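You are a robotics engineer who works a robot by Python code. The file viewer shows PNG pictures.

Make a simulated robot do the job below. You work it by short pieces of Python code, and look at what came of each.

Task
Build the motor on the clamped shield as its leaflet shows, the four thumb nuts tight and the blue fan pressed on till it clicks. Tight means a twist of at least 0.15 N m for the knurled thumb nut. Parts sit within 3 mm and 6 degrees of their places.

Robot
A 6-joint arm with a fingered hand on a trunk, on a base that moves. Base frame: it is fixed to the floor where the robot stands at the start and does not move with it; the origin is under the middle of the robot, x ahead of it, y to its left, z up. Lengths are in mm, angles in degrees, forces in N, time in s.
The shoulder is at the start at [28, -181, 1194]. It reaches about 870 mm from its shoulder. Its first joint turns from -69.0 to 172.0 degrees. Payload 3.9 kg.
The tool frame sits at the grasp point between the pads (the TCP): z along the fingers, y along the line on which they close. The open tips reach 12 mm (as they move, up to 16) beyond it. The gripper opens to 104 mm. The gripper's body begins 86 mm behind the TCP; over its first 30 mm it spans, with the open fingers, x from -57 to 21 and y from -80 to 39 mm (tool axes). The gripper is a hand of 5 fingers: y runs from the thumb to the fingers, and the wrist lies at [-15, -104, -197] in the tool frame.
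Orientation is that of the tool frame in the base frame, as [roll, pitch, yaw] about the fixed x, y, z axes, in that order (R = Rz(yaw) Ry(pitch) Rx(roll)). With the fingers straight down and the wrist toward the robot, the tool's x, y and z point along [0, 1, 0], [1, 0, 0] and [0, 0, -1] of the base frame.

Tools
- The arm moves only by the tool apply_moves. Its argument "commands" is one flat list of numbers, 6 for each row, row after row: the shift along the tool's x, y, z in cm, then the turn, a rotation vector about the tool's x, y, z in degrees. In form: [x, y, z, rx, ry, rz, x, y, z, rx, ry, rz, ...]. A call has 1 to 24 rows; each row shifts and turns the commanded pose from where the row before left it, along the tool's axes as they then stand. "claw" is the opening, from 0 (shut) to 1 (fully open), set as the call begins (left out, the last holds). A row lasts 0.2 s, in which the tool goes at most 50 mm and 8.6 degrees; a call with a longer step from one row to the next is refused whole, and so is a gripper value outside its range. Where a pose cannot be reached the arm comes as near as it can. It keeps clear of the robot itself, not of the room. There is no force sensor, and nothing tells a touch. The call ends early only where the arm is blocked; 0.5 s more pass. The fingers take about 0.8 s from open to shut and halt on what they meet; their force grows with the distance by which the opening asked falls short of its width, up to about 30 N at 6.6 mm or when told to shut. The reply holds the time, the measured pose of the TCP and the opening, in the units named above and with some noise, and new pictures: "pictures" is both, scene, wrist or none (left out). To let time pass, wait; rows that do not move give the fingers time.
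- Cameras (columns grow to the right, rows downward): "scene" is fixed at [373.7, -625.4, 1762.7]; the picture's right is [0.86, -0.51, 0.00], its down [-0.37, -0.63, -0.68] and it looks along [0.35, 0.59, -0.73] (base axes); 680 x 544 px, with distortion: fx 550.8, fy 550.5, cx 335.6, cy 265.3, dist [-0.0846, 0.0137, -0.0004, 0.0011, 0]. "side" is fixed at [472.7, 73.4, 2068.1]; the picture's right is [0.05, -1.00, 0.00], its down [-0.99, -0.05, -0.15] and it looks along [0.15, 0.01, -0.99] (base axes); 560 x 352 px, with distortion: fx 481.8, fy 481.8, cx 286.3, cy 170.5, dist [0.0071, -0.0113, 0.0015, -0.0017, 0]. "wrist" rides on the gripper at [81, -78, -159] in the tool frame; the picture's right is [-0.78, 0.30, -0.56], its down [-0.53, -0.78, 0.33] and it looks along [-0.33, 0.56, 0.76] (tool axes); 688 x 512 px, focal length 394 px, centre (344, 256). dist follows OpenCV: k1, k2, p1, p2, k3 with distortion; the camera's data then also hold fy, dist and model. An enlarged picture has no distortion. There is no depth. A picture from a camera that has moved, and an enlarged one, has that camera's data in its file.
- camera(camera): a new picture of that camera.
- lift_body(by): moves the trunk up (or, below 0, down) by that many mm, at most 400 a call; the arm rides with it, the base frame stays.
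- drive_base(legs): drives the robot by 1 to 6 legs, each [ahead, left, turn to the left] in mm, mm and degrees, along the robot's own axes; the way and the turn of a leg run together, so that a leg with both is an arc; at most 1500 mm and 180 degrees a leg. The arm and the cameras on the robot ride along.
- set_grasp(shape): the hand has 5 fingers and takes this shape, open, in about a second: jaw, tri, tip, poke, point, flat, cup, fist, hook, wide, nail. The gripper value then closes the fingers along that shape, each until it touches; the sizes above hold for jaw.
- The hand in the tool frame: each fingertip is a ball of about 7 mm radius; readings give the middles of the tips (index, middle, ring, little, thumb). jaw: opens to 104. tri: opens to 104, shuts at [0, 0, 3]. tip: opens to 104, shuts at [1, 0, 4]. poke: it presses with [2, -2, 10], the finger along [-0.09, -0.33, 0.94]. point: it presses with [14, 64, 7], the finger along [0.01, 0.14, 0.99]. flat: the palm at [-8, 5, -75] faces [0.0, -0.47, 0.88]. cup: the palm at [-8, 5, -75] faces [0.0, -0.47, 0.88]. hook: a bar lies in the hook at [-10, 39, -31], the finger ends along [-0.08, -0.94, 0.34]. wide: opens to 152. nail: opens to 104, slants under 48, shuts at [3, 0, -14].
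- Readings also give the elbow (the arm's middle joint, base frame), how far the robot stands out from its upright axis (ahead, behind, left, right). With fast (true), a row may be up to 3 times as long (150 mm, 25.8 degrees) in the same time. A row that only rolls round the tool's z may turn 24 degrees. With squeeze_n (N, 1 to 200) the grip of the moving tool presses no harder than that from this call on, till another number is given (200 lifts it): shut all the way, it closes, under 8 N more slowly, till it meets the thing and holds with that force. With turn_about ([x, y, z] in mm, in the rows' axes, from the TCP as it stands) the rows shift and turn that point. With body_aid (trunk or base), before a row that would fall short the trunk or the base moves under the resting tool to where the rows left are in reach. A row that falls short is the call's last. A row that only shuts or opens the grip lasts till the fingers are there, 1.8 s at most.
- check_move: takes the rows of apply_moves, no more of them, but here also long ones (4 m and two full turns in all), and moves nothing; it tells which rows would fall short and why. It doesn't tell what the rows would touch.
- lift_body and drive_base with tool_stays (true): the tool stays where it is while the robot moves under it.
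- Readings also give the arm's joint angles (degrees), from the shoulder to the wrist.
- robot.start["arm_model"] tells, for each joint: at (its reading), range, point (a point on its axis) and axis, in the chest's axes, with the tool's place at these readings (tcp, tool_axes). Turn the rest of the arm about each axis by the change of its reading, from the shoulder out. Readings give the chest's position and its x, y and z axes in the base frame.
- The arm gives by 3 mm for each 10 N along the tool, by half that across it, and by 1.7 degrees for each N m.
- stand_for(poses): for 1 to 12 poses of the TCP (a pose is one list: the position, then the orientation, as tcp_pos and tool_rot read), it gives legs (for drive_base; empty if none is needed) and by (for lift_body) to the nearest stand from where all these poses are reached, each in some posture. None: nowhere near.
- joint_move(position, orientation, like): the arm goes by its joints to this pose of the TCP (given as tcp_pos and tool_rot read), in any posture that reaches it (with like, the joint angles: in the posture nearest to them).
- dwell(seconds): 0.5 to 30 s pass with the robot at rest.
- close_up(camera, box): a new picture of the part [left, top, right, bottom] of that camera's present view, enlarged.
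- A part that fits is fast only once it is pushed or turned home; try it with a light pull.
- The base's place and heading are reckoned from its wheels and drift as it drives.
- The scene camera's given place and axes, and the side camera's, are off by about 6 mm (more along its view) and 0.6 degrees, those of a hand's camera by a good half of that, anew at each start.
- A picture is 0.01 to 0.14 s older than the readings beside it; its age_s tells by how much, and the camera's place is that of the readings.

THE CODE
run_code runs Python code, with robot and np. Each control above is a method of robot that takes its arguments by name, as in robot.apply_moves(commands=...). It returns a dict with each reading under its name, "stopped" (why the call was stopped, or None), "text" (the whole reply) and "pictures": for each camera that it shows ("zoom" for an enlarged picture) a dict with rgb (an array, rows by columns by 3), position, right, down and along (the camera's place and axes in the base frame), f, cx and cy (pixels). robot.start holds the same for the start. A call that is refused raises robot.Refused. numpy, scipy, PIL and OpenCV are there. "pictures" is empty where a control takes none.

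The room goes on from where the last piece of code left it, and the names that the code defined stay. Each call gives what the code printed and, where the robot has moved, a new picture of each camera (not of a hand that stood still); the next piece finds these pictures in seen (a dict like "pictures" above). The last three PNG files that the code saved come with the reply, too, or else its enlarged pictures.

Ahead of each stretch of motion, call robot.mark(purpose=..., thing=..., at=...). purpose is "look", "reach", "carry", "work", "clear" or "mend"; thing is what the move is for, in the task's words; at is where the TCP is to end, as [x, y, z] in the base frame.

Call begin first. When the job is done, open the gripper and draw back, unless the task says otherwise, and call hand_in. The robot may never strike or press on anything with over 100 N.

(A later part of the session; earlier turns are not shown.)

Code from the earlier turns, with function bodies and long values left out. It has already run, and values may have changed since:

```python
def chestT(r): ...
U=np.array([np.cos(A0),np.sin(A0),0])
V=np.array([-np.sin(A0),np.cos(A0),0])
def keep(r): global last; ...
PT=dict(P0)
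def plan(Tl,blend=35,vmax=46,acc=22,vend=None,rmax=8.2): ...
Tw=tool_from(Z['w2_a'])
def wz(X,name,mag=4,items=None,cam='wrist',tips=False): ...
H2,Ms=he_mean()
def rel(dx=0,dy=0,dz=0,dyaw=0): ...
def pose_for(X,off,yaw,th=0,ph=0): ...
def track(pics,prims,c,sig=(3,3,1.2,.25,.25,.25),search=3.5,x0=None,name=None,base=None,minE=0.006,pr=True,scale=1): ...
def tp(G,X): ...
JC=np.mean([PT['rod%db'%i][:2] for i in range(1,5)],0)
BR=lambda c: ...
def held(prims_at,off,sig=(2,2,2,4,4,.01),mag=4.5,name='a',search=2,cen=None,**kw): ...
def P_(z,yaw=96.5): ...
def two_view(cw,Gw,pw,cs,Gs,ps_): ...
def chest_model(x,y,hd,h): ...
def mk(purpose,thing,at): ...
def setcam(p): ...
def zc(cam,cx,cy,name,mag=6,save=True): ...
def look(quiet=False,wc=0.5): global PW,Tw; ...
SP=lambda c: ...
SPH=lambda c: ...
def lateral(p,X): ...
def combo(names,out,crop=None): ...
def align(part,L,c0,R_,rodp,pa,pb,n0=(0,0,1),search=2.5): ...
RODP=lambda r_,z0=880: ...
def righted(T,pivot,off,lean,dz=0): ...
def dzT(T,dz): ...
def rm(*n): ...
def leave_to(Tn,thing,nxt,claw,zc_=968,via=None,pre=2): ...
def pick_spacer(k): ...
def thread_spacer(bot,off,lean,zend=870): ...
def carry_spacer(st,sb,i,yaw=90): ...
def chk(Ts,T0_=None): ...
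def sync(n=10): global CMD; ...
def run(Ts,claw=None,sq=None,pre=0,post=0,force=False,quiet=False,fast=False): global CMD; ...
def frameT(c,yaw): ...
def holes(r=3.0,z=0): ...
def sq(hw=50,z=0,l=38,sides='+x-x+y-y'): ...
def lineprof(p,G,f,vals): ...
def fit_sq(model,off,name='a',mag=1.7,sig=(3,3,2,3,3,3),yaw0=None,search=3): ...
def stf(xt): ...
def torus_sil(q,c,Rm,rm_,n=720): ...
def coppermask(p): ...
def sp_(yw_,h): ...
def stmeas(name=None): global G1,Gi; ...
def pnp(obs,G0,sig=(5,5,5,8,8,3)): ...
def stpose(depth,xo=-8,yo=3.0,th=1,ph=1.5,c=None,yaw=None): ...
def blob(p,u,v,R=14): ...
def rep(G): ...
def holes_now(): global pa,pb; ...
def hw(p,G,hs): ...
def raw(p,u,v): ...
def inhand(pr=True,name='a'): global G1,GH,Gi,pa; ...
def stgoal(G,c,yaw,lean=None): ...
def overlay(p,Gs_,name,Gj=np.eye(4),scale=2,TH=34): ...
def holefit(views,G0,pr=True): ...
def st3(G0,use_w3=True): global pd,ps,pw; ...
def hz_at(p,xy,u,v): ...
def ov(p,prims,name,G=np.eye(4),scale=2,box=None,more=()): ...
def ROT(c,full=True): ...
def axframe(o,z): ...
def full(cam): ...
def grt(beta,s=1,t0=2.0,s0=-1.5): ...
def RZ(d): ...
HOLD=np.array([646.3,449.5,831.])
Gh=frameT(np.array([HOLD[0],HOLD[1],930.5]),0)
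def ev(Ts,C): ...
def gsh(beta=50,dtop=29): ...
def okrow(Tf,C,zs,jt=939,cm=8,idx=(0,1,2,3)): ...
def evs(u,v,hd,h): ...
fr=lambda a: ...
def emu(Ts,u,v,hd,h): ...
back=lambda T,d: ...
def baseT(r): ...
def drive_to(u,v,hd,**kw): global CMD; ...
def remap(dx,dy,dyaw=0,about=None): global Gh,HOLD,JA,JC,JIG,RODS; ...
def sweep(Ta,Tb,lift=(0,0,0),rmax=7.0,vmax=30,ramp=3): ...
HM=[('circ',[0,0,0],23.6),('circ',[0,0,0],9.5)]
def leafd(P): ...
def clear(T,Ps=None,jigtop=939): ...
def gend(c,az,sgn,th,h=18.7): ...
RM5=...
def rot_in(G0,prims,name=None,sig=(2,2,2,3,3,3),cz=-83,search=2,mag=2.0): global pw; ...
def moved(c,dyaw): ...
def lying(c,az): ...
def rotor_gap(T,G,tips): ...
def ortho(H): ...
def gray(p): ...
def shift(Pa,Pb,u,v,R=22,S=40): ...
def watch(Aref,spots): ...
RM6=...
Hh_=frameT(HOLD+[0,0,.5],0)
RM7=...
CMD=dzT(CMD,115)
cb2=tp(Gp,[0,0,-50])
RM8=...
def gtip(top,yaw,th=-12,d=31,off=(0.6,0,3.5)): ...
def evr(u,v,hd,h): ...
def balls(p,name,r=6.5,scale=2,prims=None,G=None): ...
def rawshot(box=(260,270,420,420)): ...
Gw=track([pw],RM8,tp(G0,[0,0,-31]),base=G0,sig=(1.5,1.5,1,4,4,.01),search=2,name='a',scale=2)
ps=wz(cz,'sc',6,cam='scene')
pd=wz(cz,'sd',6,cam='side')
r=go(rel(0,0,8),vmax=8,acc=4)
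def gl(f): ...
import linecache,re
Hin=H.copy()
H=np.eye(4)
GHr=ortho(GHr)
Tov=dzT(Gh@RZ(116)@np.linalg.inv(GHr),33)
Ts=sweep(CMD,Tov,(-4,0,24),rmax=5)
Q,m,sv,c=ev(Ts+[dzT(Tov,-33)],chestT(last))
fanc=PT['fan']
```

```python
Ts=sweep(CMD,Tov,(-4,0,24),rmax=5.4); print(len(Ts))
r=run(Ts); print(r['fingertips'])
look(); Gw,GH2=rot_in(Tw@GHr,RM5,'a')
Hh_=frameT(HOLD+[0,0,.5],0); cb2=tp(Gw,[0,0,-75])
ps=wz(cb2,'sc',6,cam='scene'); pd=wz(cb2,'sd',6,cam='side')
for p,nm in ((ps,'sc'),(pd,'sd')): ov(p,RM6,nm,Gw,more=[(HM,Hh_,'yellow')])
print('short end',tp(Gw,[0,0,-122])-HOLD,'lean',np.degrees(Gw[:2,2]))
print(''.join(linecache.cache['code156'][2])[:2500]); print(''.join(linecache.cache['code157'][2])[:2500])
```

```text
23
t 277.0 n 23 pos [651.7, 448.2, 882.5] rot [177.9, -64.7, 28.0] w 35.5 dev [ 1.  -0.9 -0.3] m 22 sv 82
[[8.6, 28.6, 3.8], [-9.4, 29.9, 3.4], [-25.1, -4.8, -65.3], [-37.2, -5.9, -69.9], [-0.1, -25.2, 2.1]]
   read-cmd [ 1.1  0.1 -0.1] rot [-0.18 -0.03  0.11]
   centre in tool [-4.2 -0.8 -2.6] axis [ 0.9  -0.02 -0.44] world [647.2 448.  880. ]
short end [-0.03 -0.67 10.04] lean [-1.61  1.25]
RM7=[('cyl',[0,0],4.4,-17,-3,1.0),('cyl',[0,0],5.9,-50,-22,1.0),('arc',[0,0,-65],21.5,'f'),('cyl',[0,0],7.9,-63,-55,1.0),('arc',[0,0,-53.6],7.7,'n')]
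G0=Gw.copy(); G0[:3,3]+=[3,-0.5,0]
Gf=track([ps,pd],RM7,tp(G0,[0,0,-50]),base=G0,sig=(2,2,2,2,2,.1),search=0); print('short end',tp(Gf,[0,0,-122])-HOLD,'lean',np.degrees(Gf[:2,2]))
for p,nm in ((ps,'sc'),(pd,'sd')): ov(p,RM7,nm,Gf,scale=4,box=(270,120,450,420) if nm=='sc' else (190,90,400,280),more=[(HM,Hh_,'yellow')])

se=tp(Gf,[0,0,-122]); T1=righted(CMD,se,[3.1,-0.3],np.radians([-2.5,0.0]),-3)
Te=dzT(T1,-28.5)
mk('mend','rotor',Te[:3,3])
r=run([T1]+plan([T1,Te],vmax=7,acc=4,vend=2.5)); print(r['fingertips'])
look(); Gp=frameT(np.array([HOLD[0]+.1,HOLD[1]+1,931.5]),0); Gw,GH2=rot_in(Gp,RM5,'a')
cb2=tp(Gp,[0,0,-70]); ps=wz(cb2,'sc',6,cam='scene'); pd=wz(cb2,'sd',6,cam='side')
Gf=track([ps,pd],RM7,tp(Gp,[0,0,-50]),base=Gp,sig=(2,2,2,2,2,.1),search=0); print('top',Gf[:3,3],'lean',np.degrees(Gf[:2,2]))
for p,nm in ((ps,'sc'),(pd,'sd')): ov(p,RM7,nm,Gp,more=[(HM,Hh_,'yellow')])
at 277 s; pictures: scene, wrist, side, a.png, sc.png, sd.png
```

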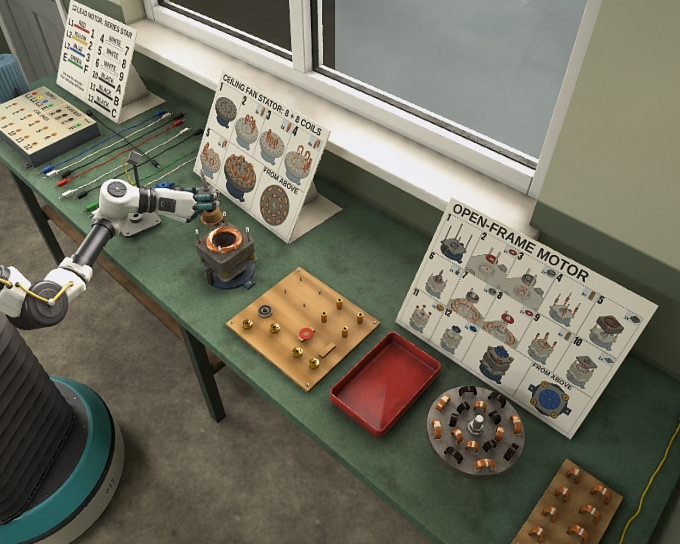

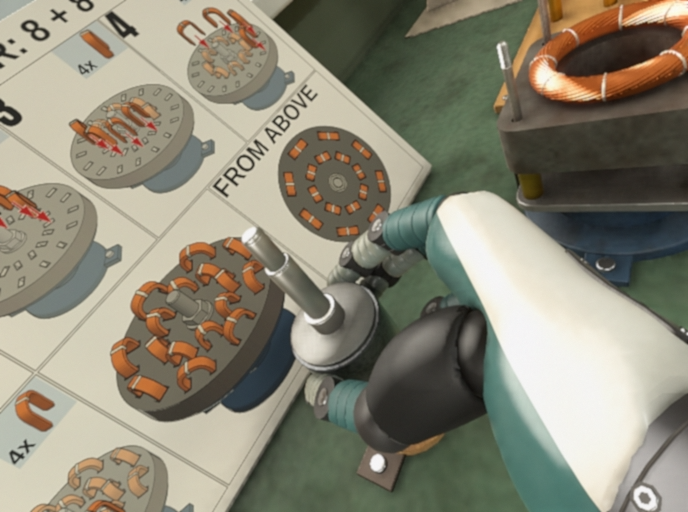

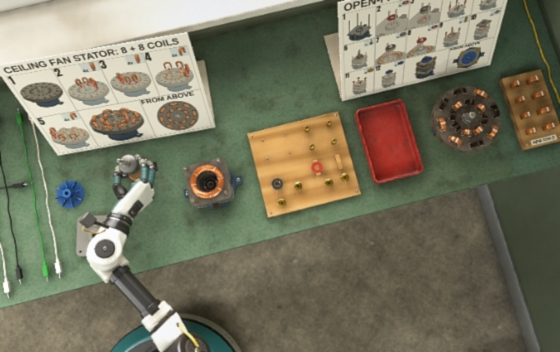

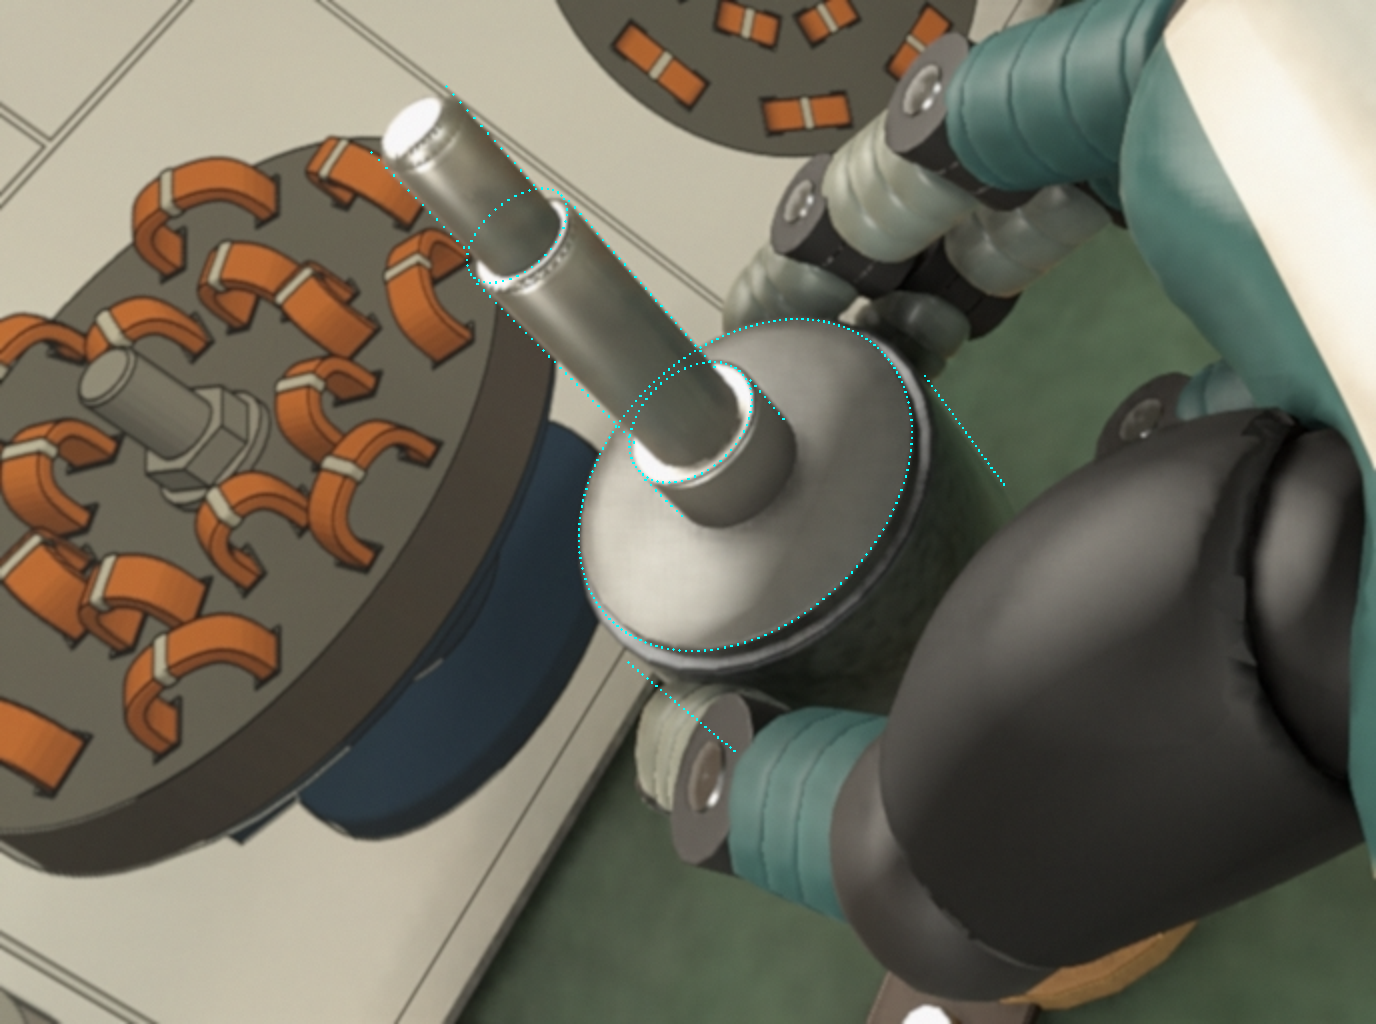

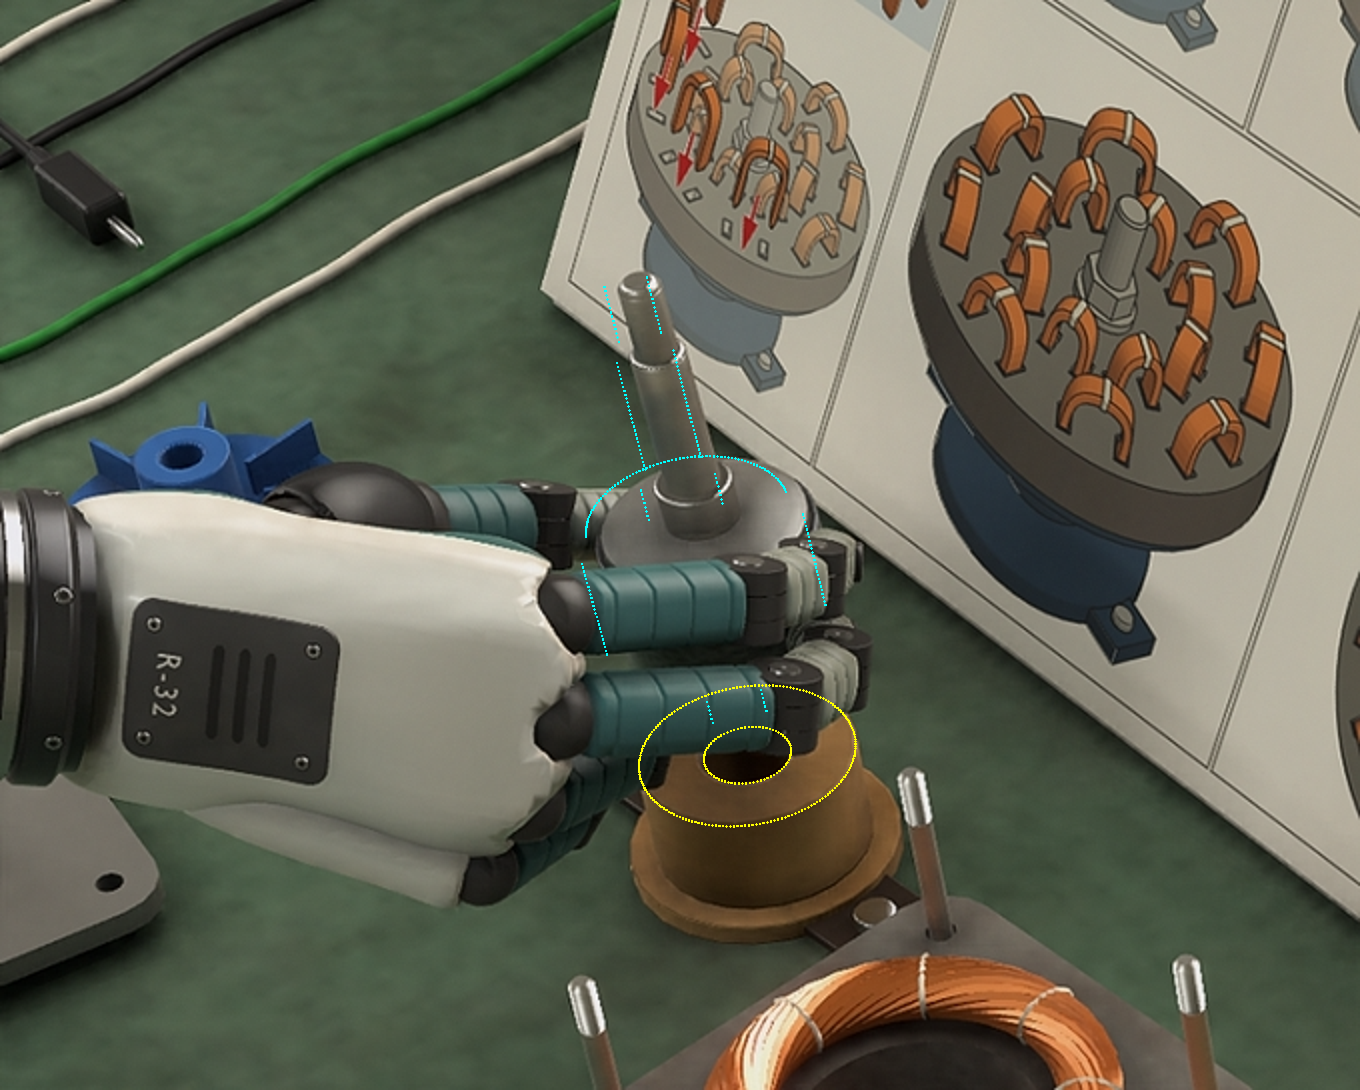

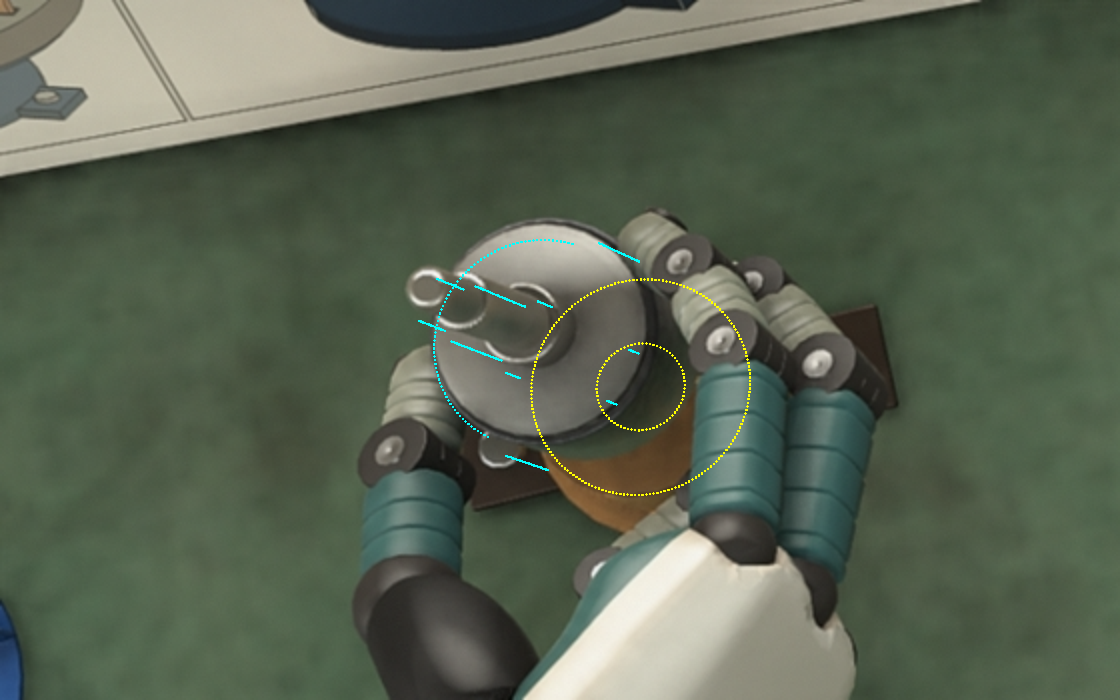

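```python
G0=Gw.copy(); G0[:3,3]+=[4,0,0]
Gf=track([ps,pd],RM7,tp(G0,[0,0,-50]),base=G0,sig=(2,2,2,2,2,.1),search=1.5); print('short end',tp(Gf,[0,0,-122])-HOLD,'lean',np.degrees(Gf[:2,2]),'top',Gf[:3,3])
for p,nm in ((ps,'sc'),(pd,'sd')): ov(p,RM7,nm,Gf,scale=4,box=(270,120,450,420) if nm=='sc' else (190,90,400,280),more=[(HM,Hh_,'yellow')])
```

```text
fit [-0.51  1.67 -2.84 -0.61 -0.59 -0.  ] sd [0.1  0.25 0.28 0.52 0.21 0.1 ] pts 183 / 414 mad 0.171
short end [4.2  0.23 7.24] lean [-2.2   1.87] top [647.8  452.07 960.09]
at 277 s; pictures: sc.png, sd.png
```

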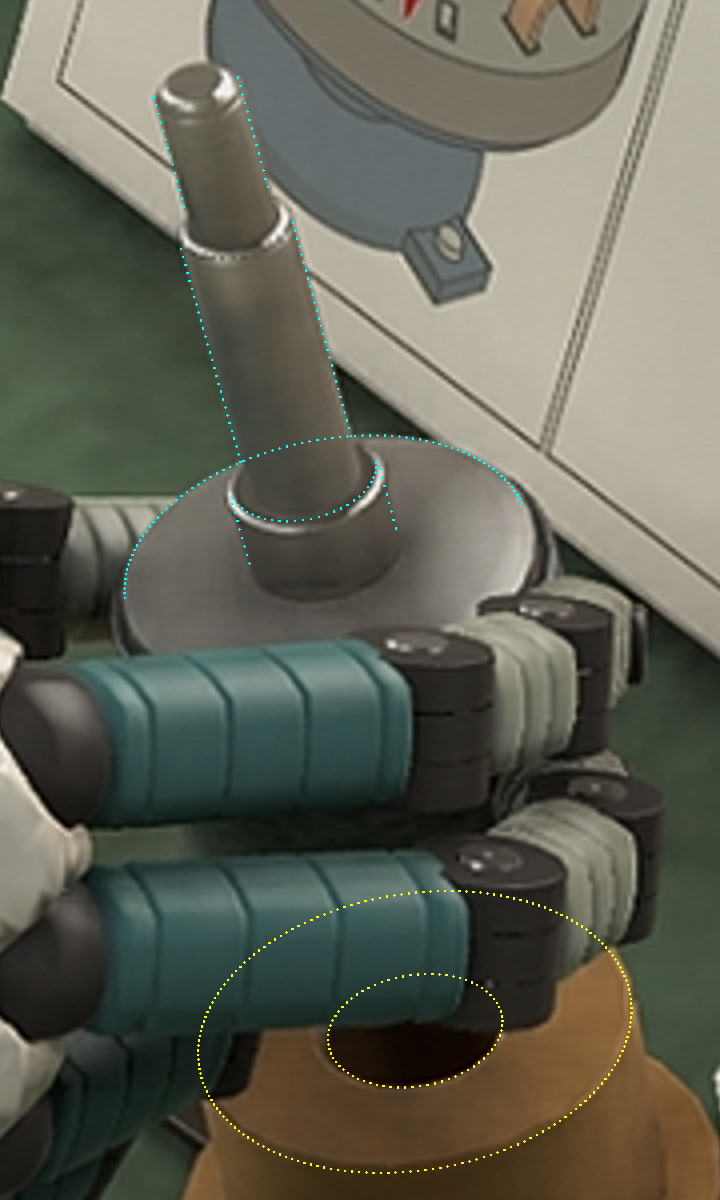

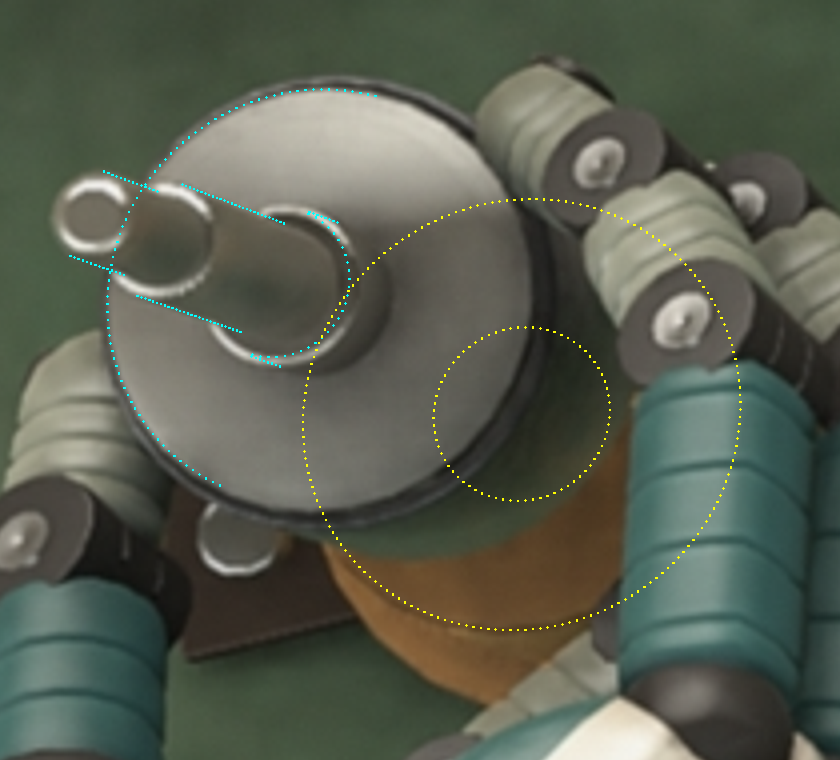

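```python
se=tp(Gf,[0,0,-122]); T1=righted(CMD,se,[3.9,-0.2],np.radians([-2.0,1.4]),-3)
Te=dzT(T1,-28.0)
mk('mend','rotor',Te[:3,3])
r=run([T1]+plan([T1,Te],vmax=7,acc=4,vend=2.5)); print(r['fingertips'])
look(); Gp=frameT(np.array([HOLD[0]+.1,HOLD[1]+1,931.5]),0); Gw,GH2=rot_in(Gp,RM5,'a')
cb2=tp(Gp,[0,0,-70]); ps=wz(cb2,'sc',6,cam='scene'); pd=wz(cb2,'sd',6,cam='side')
Gf=track([ps,pd],RM7,tp(Gp,[0,0,-50]),base=Gp,sig=(2,2,2,2,2,.1),search=1); print('top',Gf[:3,3],'lean',np.degrees(Gf[:2,2]),HOLD)
for p,nm in ((ps,'sc'),(pd,'sd')): ov(p,RM7,nm,Gp,more=[(HM,Hh_,'yellow')])
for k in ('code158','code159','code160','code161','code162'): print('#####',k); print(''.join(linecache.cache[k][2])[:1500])
```

```text
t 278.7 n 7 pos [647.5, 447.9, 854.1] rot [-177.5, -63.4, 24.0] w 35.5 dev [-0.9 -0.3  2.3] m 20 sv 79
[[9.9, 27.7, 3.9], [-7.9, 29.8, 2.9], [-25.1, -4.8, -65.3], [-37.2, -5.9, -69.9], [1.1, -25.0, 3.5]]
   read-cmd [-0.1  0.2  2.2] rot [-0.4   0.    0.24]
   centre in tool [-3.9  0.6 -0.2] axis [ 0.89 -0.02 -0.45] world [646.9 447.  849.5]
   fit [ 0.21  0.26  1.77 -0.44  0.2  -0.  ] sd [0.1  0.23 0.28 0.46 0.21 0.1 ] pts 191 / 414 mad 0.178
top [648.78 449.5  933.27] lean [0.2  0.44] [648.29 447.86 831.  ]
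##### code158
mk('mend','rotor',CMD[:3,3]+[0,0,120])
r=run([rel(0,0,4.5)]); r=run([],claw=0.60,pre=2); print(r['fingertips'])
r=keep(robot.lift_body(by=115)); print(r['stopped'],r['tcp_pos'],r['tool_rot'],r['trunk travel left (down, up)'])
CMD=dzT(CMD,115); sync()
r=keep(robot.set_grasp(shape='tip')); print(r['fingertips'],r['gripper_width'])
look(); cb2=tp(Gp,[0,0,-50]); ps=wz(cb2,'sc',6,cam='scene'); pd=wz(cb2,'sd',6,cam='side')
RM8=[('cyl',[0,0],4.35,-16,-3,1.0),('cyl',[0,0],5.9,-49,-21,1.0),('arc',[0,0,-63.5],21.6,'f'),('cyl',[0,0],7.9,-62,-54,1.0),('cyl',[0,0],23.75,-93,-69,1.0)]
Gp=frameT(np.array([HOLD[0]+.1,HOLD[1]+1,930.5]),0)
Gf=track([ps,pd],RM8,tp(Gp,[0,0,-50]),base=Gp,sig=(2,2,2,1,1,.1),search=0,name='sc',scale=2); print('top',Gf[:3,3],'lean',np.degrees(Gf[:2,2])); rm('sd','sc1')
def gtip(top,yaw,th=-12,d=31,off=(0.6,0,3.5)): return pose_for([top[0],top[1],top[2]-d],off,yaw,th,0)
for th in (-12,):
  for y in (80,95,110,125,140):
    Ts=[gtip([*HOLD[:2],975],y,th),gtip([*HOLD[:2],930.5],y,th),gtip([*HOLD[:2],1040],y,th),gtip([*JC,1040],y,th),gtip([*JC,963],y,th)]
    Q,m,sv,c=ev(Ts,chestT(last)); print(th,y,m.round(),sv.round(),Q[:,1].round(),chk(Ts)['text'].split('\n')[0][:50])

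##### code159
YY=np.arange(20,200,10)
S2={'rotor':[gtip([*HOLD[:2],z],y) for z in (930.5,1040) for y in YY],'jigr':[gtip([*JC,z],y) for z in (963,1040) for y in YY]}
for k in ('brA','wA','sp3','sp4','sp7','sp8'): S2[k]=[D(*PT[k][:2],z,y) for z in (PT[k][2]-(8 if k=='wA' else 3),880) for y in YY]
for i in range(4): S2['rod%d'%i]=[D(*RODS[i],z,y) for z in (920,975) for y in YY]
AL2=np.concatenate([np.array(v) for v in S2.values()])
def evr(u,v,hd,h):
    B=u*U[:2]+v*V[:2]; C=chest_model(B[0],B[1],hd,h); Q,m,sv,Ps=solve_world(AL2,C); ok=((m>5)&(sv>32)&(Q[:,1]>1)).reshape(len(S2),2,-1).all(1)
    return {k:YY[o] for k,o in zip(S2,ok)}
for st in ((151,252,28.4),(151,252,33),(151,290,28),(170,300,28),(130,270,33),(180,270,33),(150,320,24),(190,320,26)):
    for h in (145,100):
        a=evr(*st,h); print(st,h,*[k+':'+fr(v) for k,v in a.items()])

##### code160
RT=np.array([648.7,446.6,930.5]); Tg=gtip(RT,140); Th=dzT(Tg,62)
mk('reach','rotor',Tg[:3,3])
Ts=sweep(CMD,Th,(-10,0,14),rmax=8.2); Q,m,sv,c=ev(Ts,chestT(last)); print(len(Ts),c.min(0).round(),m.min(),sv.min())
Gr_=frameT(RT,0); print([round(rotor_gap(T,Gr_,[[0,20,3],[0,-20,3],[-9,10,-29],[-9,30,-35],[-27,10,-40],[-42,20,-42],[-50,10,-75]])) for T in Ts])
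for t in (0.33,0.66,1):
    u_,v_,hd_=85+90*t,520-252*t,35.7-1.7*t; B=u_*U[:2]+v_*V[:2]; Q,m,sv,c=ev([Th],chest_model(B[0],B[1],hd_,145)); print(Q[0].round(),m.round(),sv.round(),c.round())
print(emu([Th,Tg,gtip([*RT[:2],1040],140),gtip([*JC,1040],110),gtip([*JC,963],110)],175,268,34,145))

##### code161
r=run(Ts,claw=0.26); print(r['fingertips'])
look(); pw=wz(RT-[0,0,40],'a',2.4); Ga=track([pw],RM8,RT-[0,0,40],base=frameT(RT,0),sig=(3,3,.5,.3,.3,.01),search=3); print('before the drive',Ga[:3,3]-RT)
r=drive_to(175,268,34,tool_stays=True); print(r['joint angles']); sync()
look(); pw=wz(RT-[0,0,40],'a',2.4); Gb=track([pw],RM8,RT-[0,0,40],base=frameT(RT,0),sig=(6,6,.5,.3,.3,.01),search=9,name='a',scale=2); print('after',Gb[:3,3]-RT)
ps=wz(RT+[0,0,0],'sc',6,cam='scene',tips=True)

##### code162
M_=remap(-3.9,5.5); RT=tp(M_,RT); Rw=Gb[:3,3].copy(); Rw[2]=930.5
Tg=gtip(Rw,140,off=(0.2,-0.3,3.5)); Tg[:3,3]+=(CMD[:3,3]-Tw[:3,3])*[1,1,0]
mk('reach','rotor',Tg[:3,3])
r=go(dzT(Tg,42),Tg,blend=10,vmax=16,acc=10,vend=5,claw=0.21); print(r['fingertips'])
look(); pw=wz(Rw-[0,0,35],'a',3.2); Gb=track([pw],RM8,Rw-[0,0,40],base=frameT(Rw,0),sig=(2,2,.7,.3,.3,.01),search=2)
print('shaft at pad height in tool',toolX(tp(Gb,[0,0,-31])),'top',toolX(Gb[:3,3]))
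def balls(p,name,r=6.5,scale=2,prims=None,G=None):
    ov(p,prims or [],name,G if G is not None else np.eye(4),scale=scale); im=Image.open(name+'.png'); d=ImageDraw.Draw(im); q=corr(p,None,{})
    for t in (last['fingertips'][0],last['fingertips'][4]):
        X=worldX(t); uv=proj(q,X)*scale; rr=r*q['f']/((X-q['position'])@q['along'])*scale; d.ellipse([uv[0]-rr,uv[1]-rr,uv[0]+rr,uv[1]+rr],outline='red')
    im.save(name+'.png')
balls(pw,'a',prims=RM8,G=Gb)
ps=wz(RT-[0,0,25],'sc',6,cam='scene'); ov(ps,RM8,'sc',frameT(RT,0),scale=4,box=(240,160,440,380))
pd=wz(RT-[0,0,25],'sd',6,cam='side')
at 279 s; pictures: scene, wrist, side, a.png, sc.png, sd.png
```

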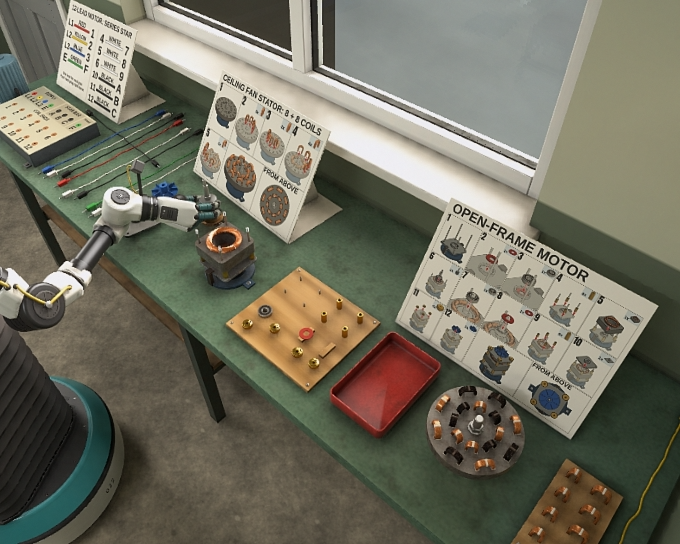

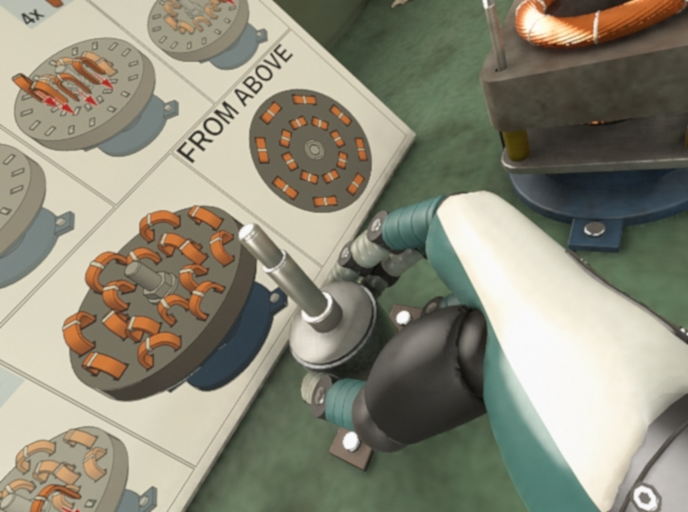

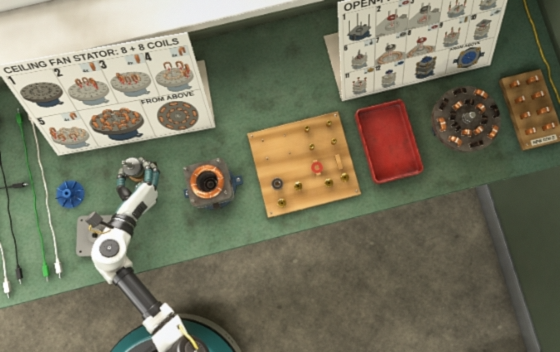

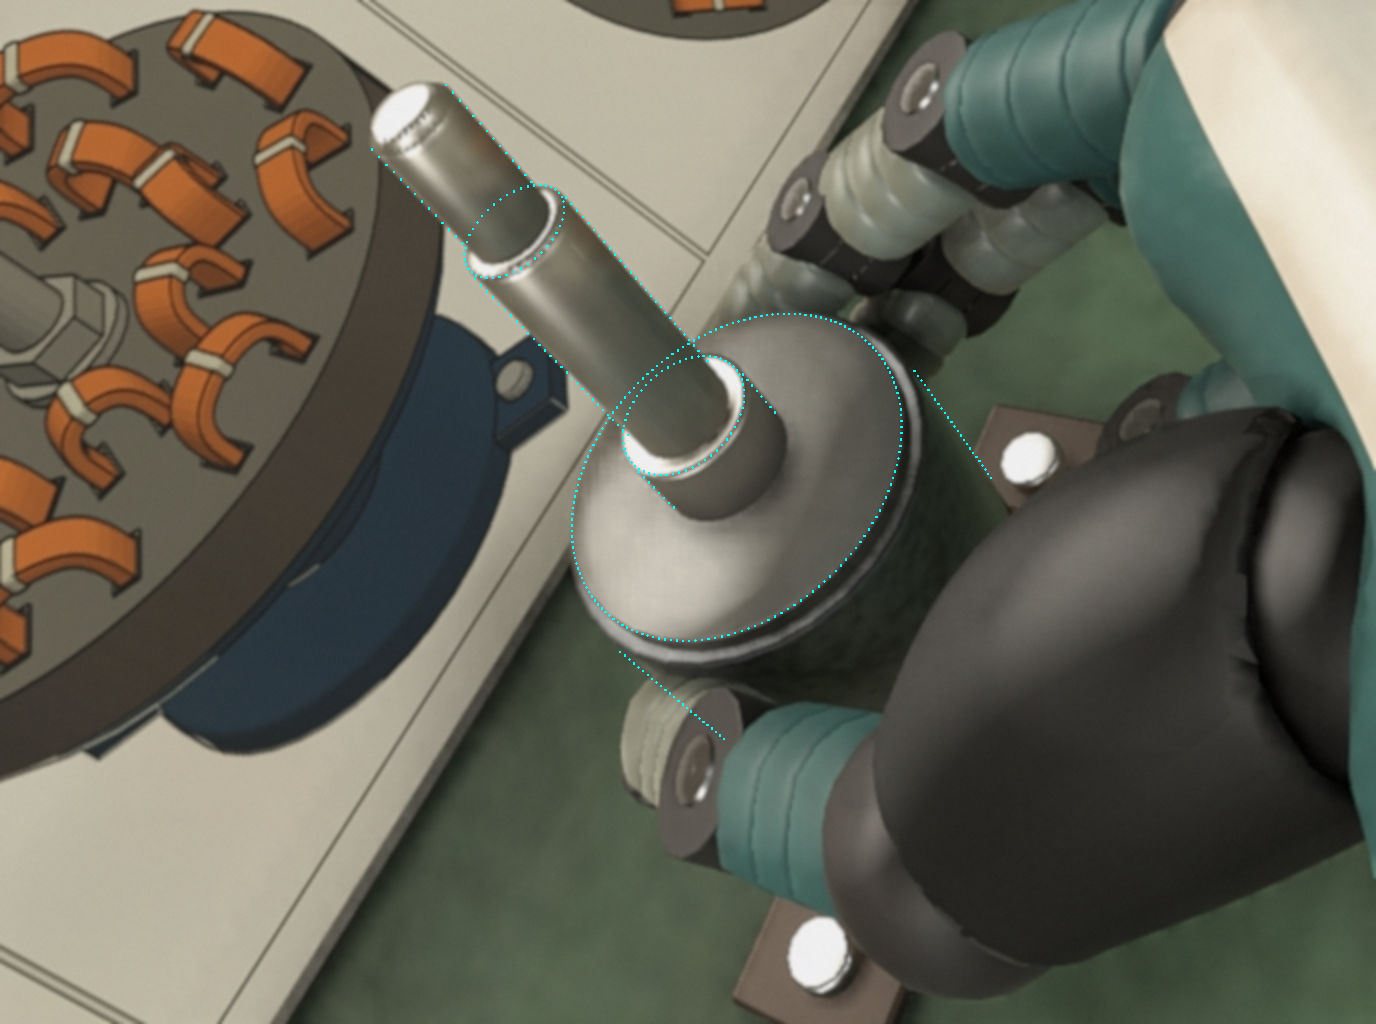

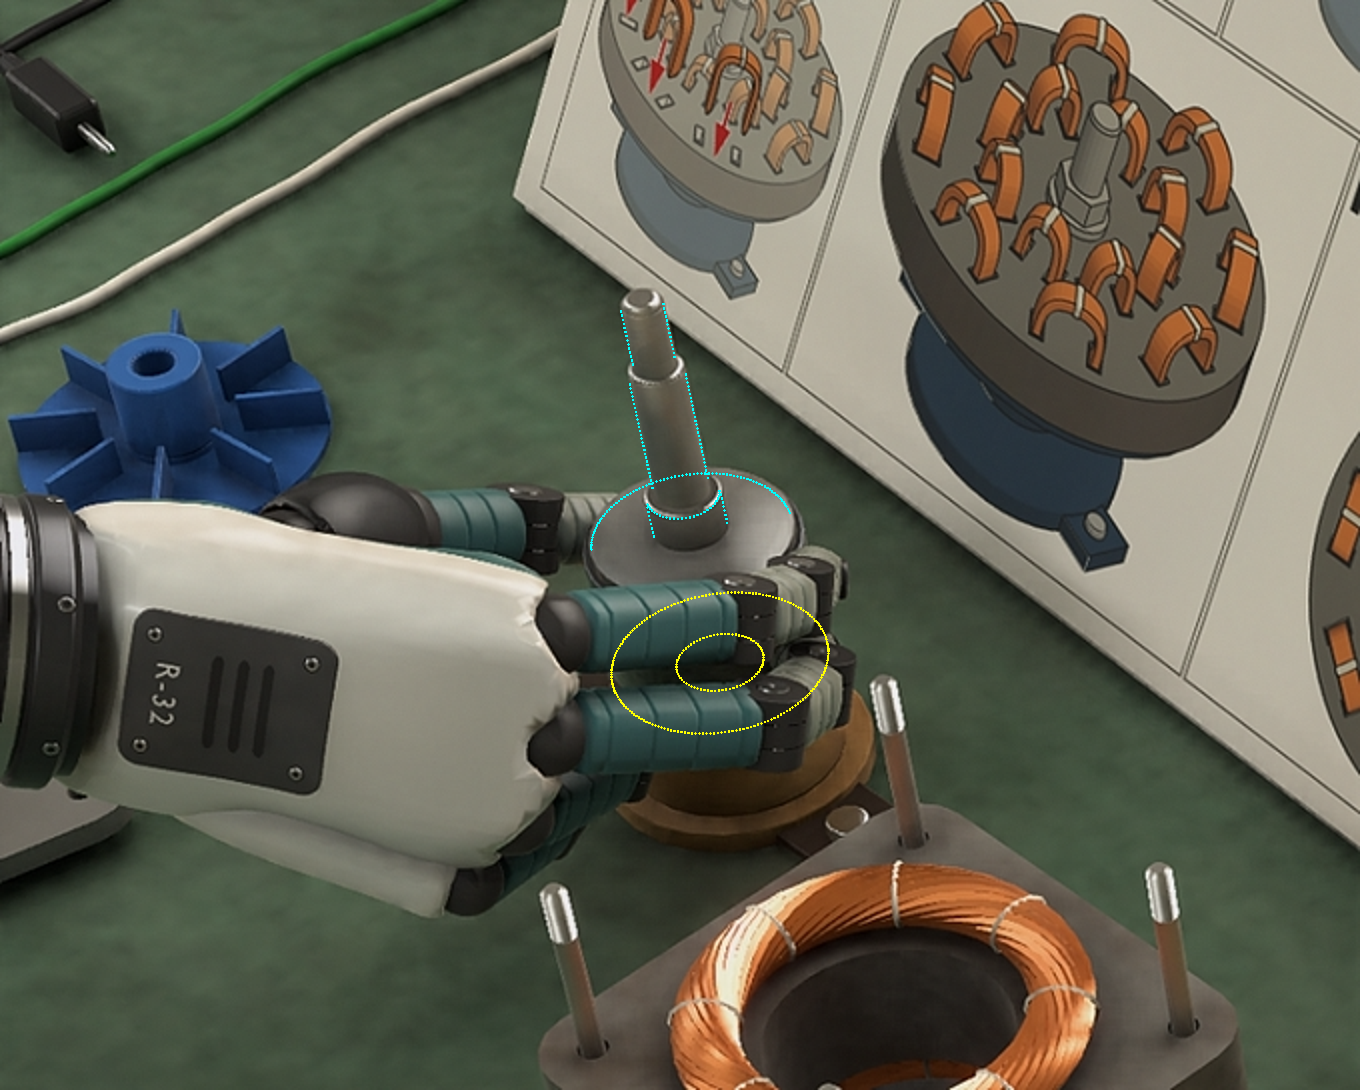

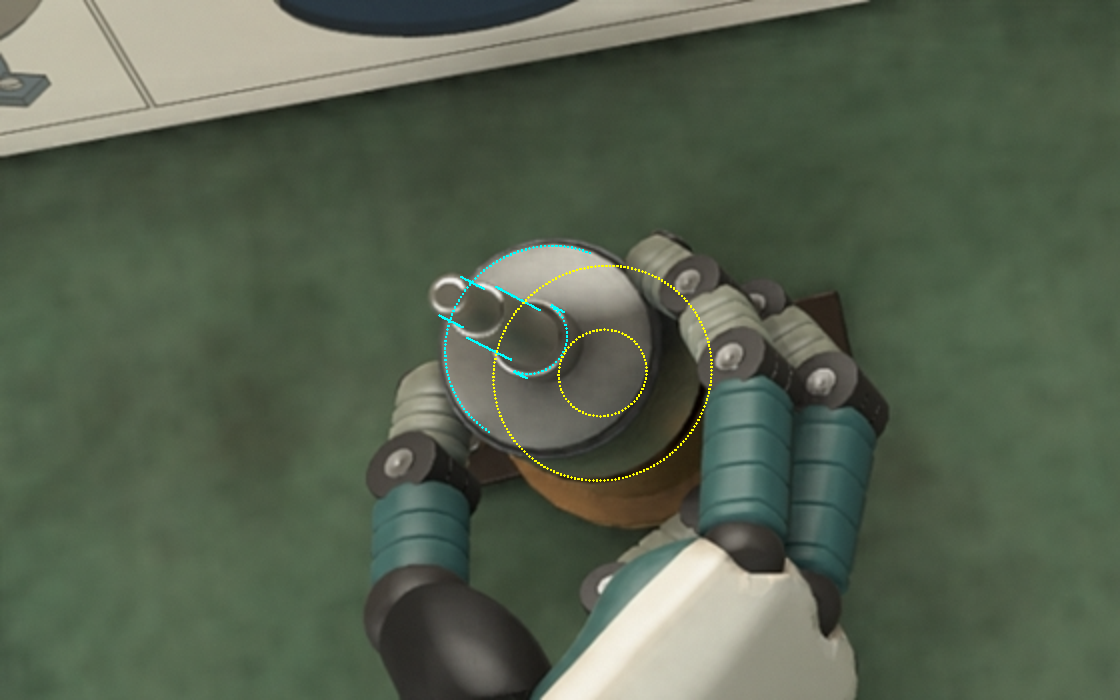

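```python
mk('mend','rotor',CMD[:3,3]+[0,0,145])
r=run([rel(0,0,2.5)]); r=run([],claw=0.60,pre=2); print(r['fingertips'])
r=keep(robot.lift_body(by=145)); print(r['stopped'],r['tcp_pos'],r['tool_rot'],r['trunk travel left (down, up)'])
CMD=dzT(CMD,145); sync()
look(); Gp=frameT(np.array([HOLD[0]+.1,HOLD[1]+1,930.5]),0); cb2=tp(Gp,[0,0,-50]); ps=wz(cb2,'sc',6,cam='scene'); pd=wz(cb2,'sd',6,cam='side')
Gf=track([ps,pd],RM8,tp(Gp,[0,0,-50]),base=Gp,sig=(2,2,2,1,1,.1),search=1,name='sc',scale=2); print('top',Gf[:3,3],'lean',np.degrees(Gf[:2,2])); rm('sd','sc1')
RT=np.r_[Gf[:2,3],930.5]
def gbody(top,yaw,th=0,d=74.5,off=(0,-0.5,3.2)): return pose_for([top[0],top[1],top[2]-d],off,yaw,th,0)
for y in (120,130,140,150):
    Tg=gbody(RT,y); Th=dzT(Tg,100)
    Ts=sweep(CMD,Th,(-10,0,10),rmax=8.2); Q,m,sv,c=ev(Ts,chestT(last)); print(y,len(Ts),c.min(0).round(),m.min().round(),sv.min().round())
    print('  ',emu([Th,Tg,dzT(Tg,122),gbody([*JC,1052],106.5),gbody([*JC,987],106.5)],175,268,34,145))
    for t in (0.33,0.66,1):
        u_,v_,hd_=35+140*t,470-202*t,45.7-11.7*t; B=u_*U[:2]+v_*V[:2]; Q,m,sv,c=ev([Th,Tg],chest_model(B[0],B[1],hd_,145)); print('    ',Q[:,1].round(),m.round(),sv.round(),c.min(0).round())
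```

```text
t 279.1 n 1 pos [647.5, 447.6, 854.1] rot [-177.6, -63.3, 24.0] w 35.5 dev [-0.9 -0.6 -0.2] m 20 sv 79
t 280.6 n 2 pos [647.3, 447.6, 853.8] rot [-176.8, -63.3, 23.2] w 62.4 dev [-1.1 -0.6 -0.5] m 20 sv 79
[[9.5, 38.6, 3.8], [-9.1, 38.3, 3.5], [-25.5, -6.1, -56.9], [-35.6, -8.3, -61.1], [-0.6, -39.3, 3.2]]
None [648.5, 447.0, 997.4] [-177.1, -63.1, 23.0] [-445.0, 13.0]
   sync [-0.43 -0.49 -0.27]
   read-cmd [ 0.6  0.1 -1. ] rot [-0.3   0.33 -0.38]
   fit [ 0.19  0.4   1.12 -0.54 -0.1   0.  ] sd [0.12 0.29 0.38 0.75 0.27 0.1 ] pts 169 / 452 mad 0.175
top [648.5  449.73 931.62] lean [-0.1   0.54]
120 17 [159.  78. 106. 203. 132.] 22.0 73.0
   every row is in reach
     [28. 23.] [43. 46.] [97. 88.] [ 70.  56.  60. 145.  43.]
     [11.  9.] [34. 32.] [101.  97.] [ 70.  56.  60. 145.  43.]
     [-8. -6.] [15. 17.] [101.  95.] [ 70.  56.  60. 145.  43.]
130 17 [159.  77. 107. 202. 132.] 22.0 66.0
   every row is in reach
     [30. 25.] [44. 48.] [94. 83.] [ 70.  48.  61. 138.  43.]
     [14. 12.] [37. 35.] [100.  97.] [ 70.  48.  61. 138.  43.]
     [-5. -4.] [18. 19.] [101.  99.] [ 70.  48.  61. 138.  43.]
140 18 [159.  76. 109. 198. 132.] 22.0 57.0
   every row is in reach
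     [33. 27.] [44. 50.] [89. 77.] [ 70.  42.  64. 131.  43.]
     [17. 14.] [37. 37.] [100.  95.] [ 70.  42.  64. 131.  43.]
     [-1. -1.] [22. 22.] [100. 101.] [ 70.  42.  64. 131.  43.]
150 19 [159.  75. 107. 194. 132.] 22.0 47.0
   every row is in reach
     [34. 28.] [42. 51.] [82. 69.] [ 70.  38.  61. 125.  42.]
     [20. 16.] [35. 39.] [100.  92.] [ 70.  38.  61. 125.  42.]
     [2. 1.] [25. 24.] [100. 102.] [ 70.  38.  61. 125.  42.]
at 283 s; pictures: scene, wrist, side, sc.png
```

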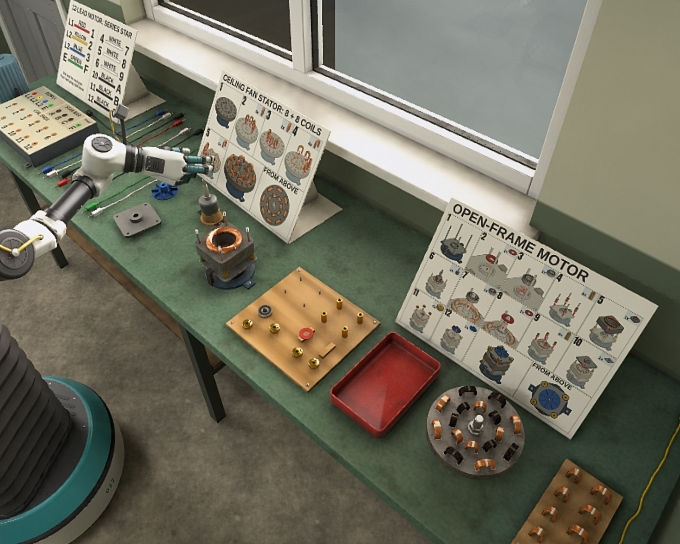

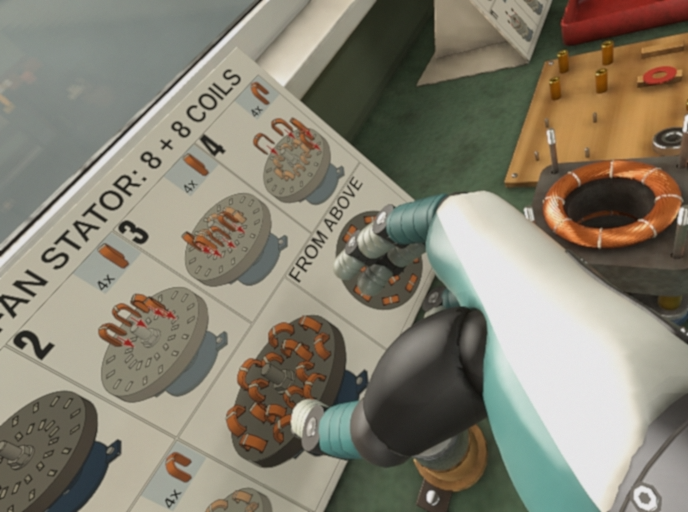

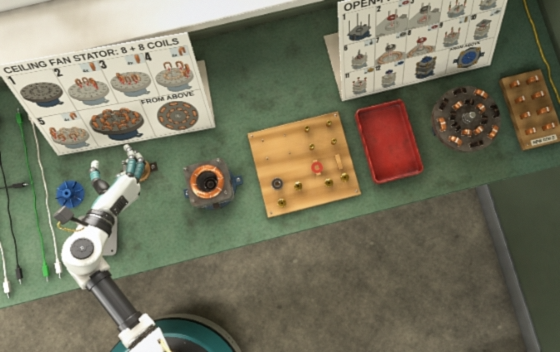

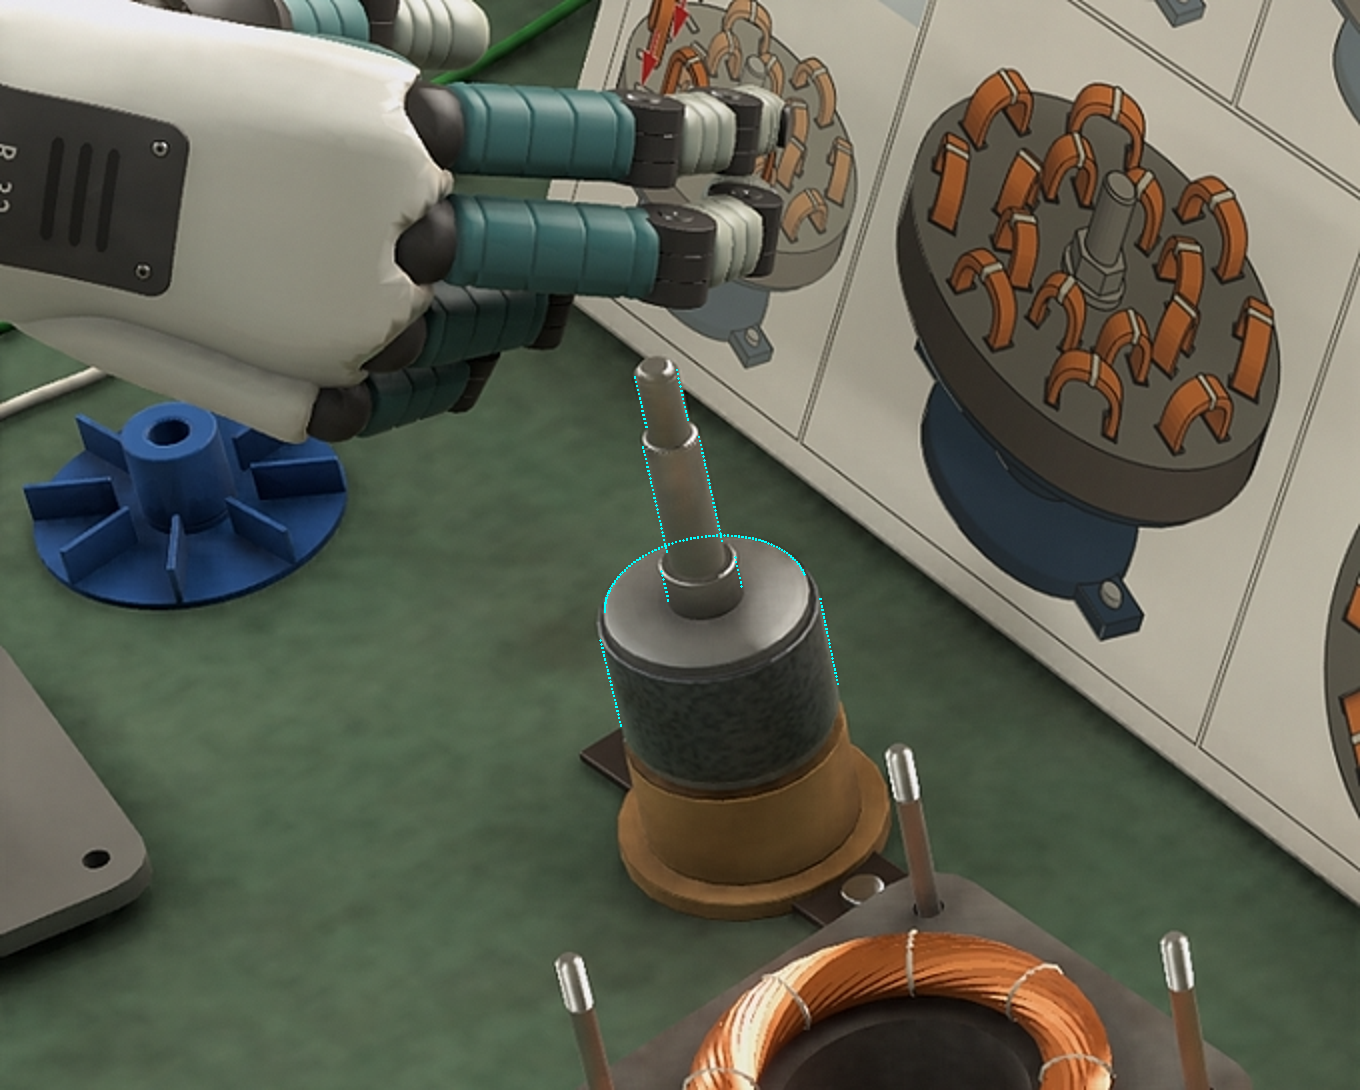

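```python
Tg=gbody(RT,148); Th=dzT(Tg,98)
mk('reach','rotor',Tg[:3,3])
Ts=sweep(CMD,Th,(-8,0,10),rmax=8.2)
r=run(Ts,claw=0.58); print(r['fingertips'])
look(); pw=wz(RT-[0,0,40],'a',2.4); Ga=track([pw],RM8,RT-[0,0,40],base=frameT(RT,0),sig=(3,3,.5,.3,.3,.01),search=4,name='b'); print('before the drive',Ga[:3,3]-RT)
r=drive_to(175,272,34,tool_stays=True); print(r['joint angles']); sync()
look(); pw=wz(RT-[0,0,40],'a',2.4); Gb=track([pw],RM8,RT-[0,0,40],base=frameT(RT,0),sig=(6,6,.5,.3,.3,.01),search=10,name='a',scale=2); print('after',Gb[:3,3]-RT)
ps=wz(RT+[0,0,0],'sc',6,cam='scene',tips=True)
```

```text
t 287.6 n 19 pos [649.0, 449.5, 957.6] rot [-179.9, -0.4, 147.9] w 60.5 dev [ 0.2 -0.7  0.4] m 22 sv 49
[[8.4, 36.3, 3.8], [-9.1, 38.3, 3.5], [-24.5, -8.1, -55.5], [-37.2, -8.0, -62.3], [-0.6, -39.3, 3.2]]
   read-cmd [0.3 0.  0.2] rot [ 0.07  0.33 -0.11]
   fit [ 1.74 -3.26 -0.2   0.07  0.05  0.  ] sd [0.32 0.07 0.44 0.12 0.29 0.01] pts 108 / 226 mad 0.154
before the drive [ 1.77 -3.31 -0.2 ]
[56.16473066294981, -235.1421432486225, -11.700000000000003]
None 292.9 [88.6, 316.0, 34.4] [643.5, 454.9, 957.2] [-179.6, -0.1, 147.9]
[21.9, 1.8, 0.0, 97.8, 15.7, -85.3, -20.3]
   sync [-4.82  6.14 -0.48]
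   read-cmd [-0.3 -1.1  0. ] rot [-0.27  0.32 -0.07]
   fit [-2.4   0.66 -0.37 -0.01  0.03 -0.  ] sd [0.32 0.07 0.45 0.12 0.29 0.01] pts 108 / 226 mad 0.145
after [-2.39  0.67 -0.37]
at 293 s; pictures: scene, wrist, side, b.png, a.png, sc.png
```

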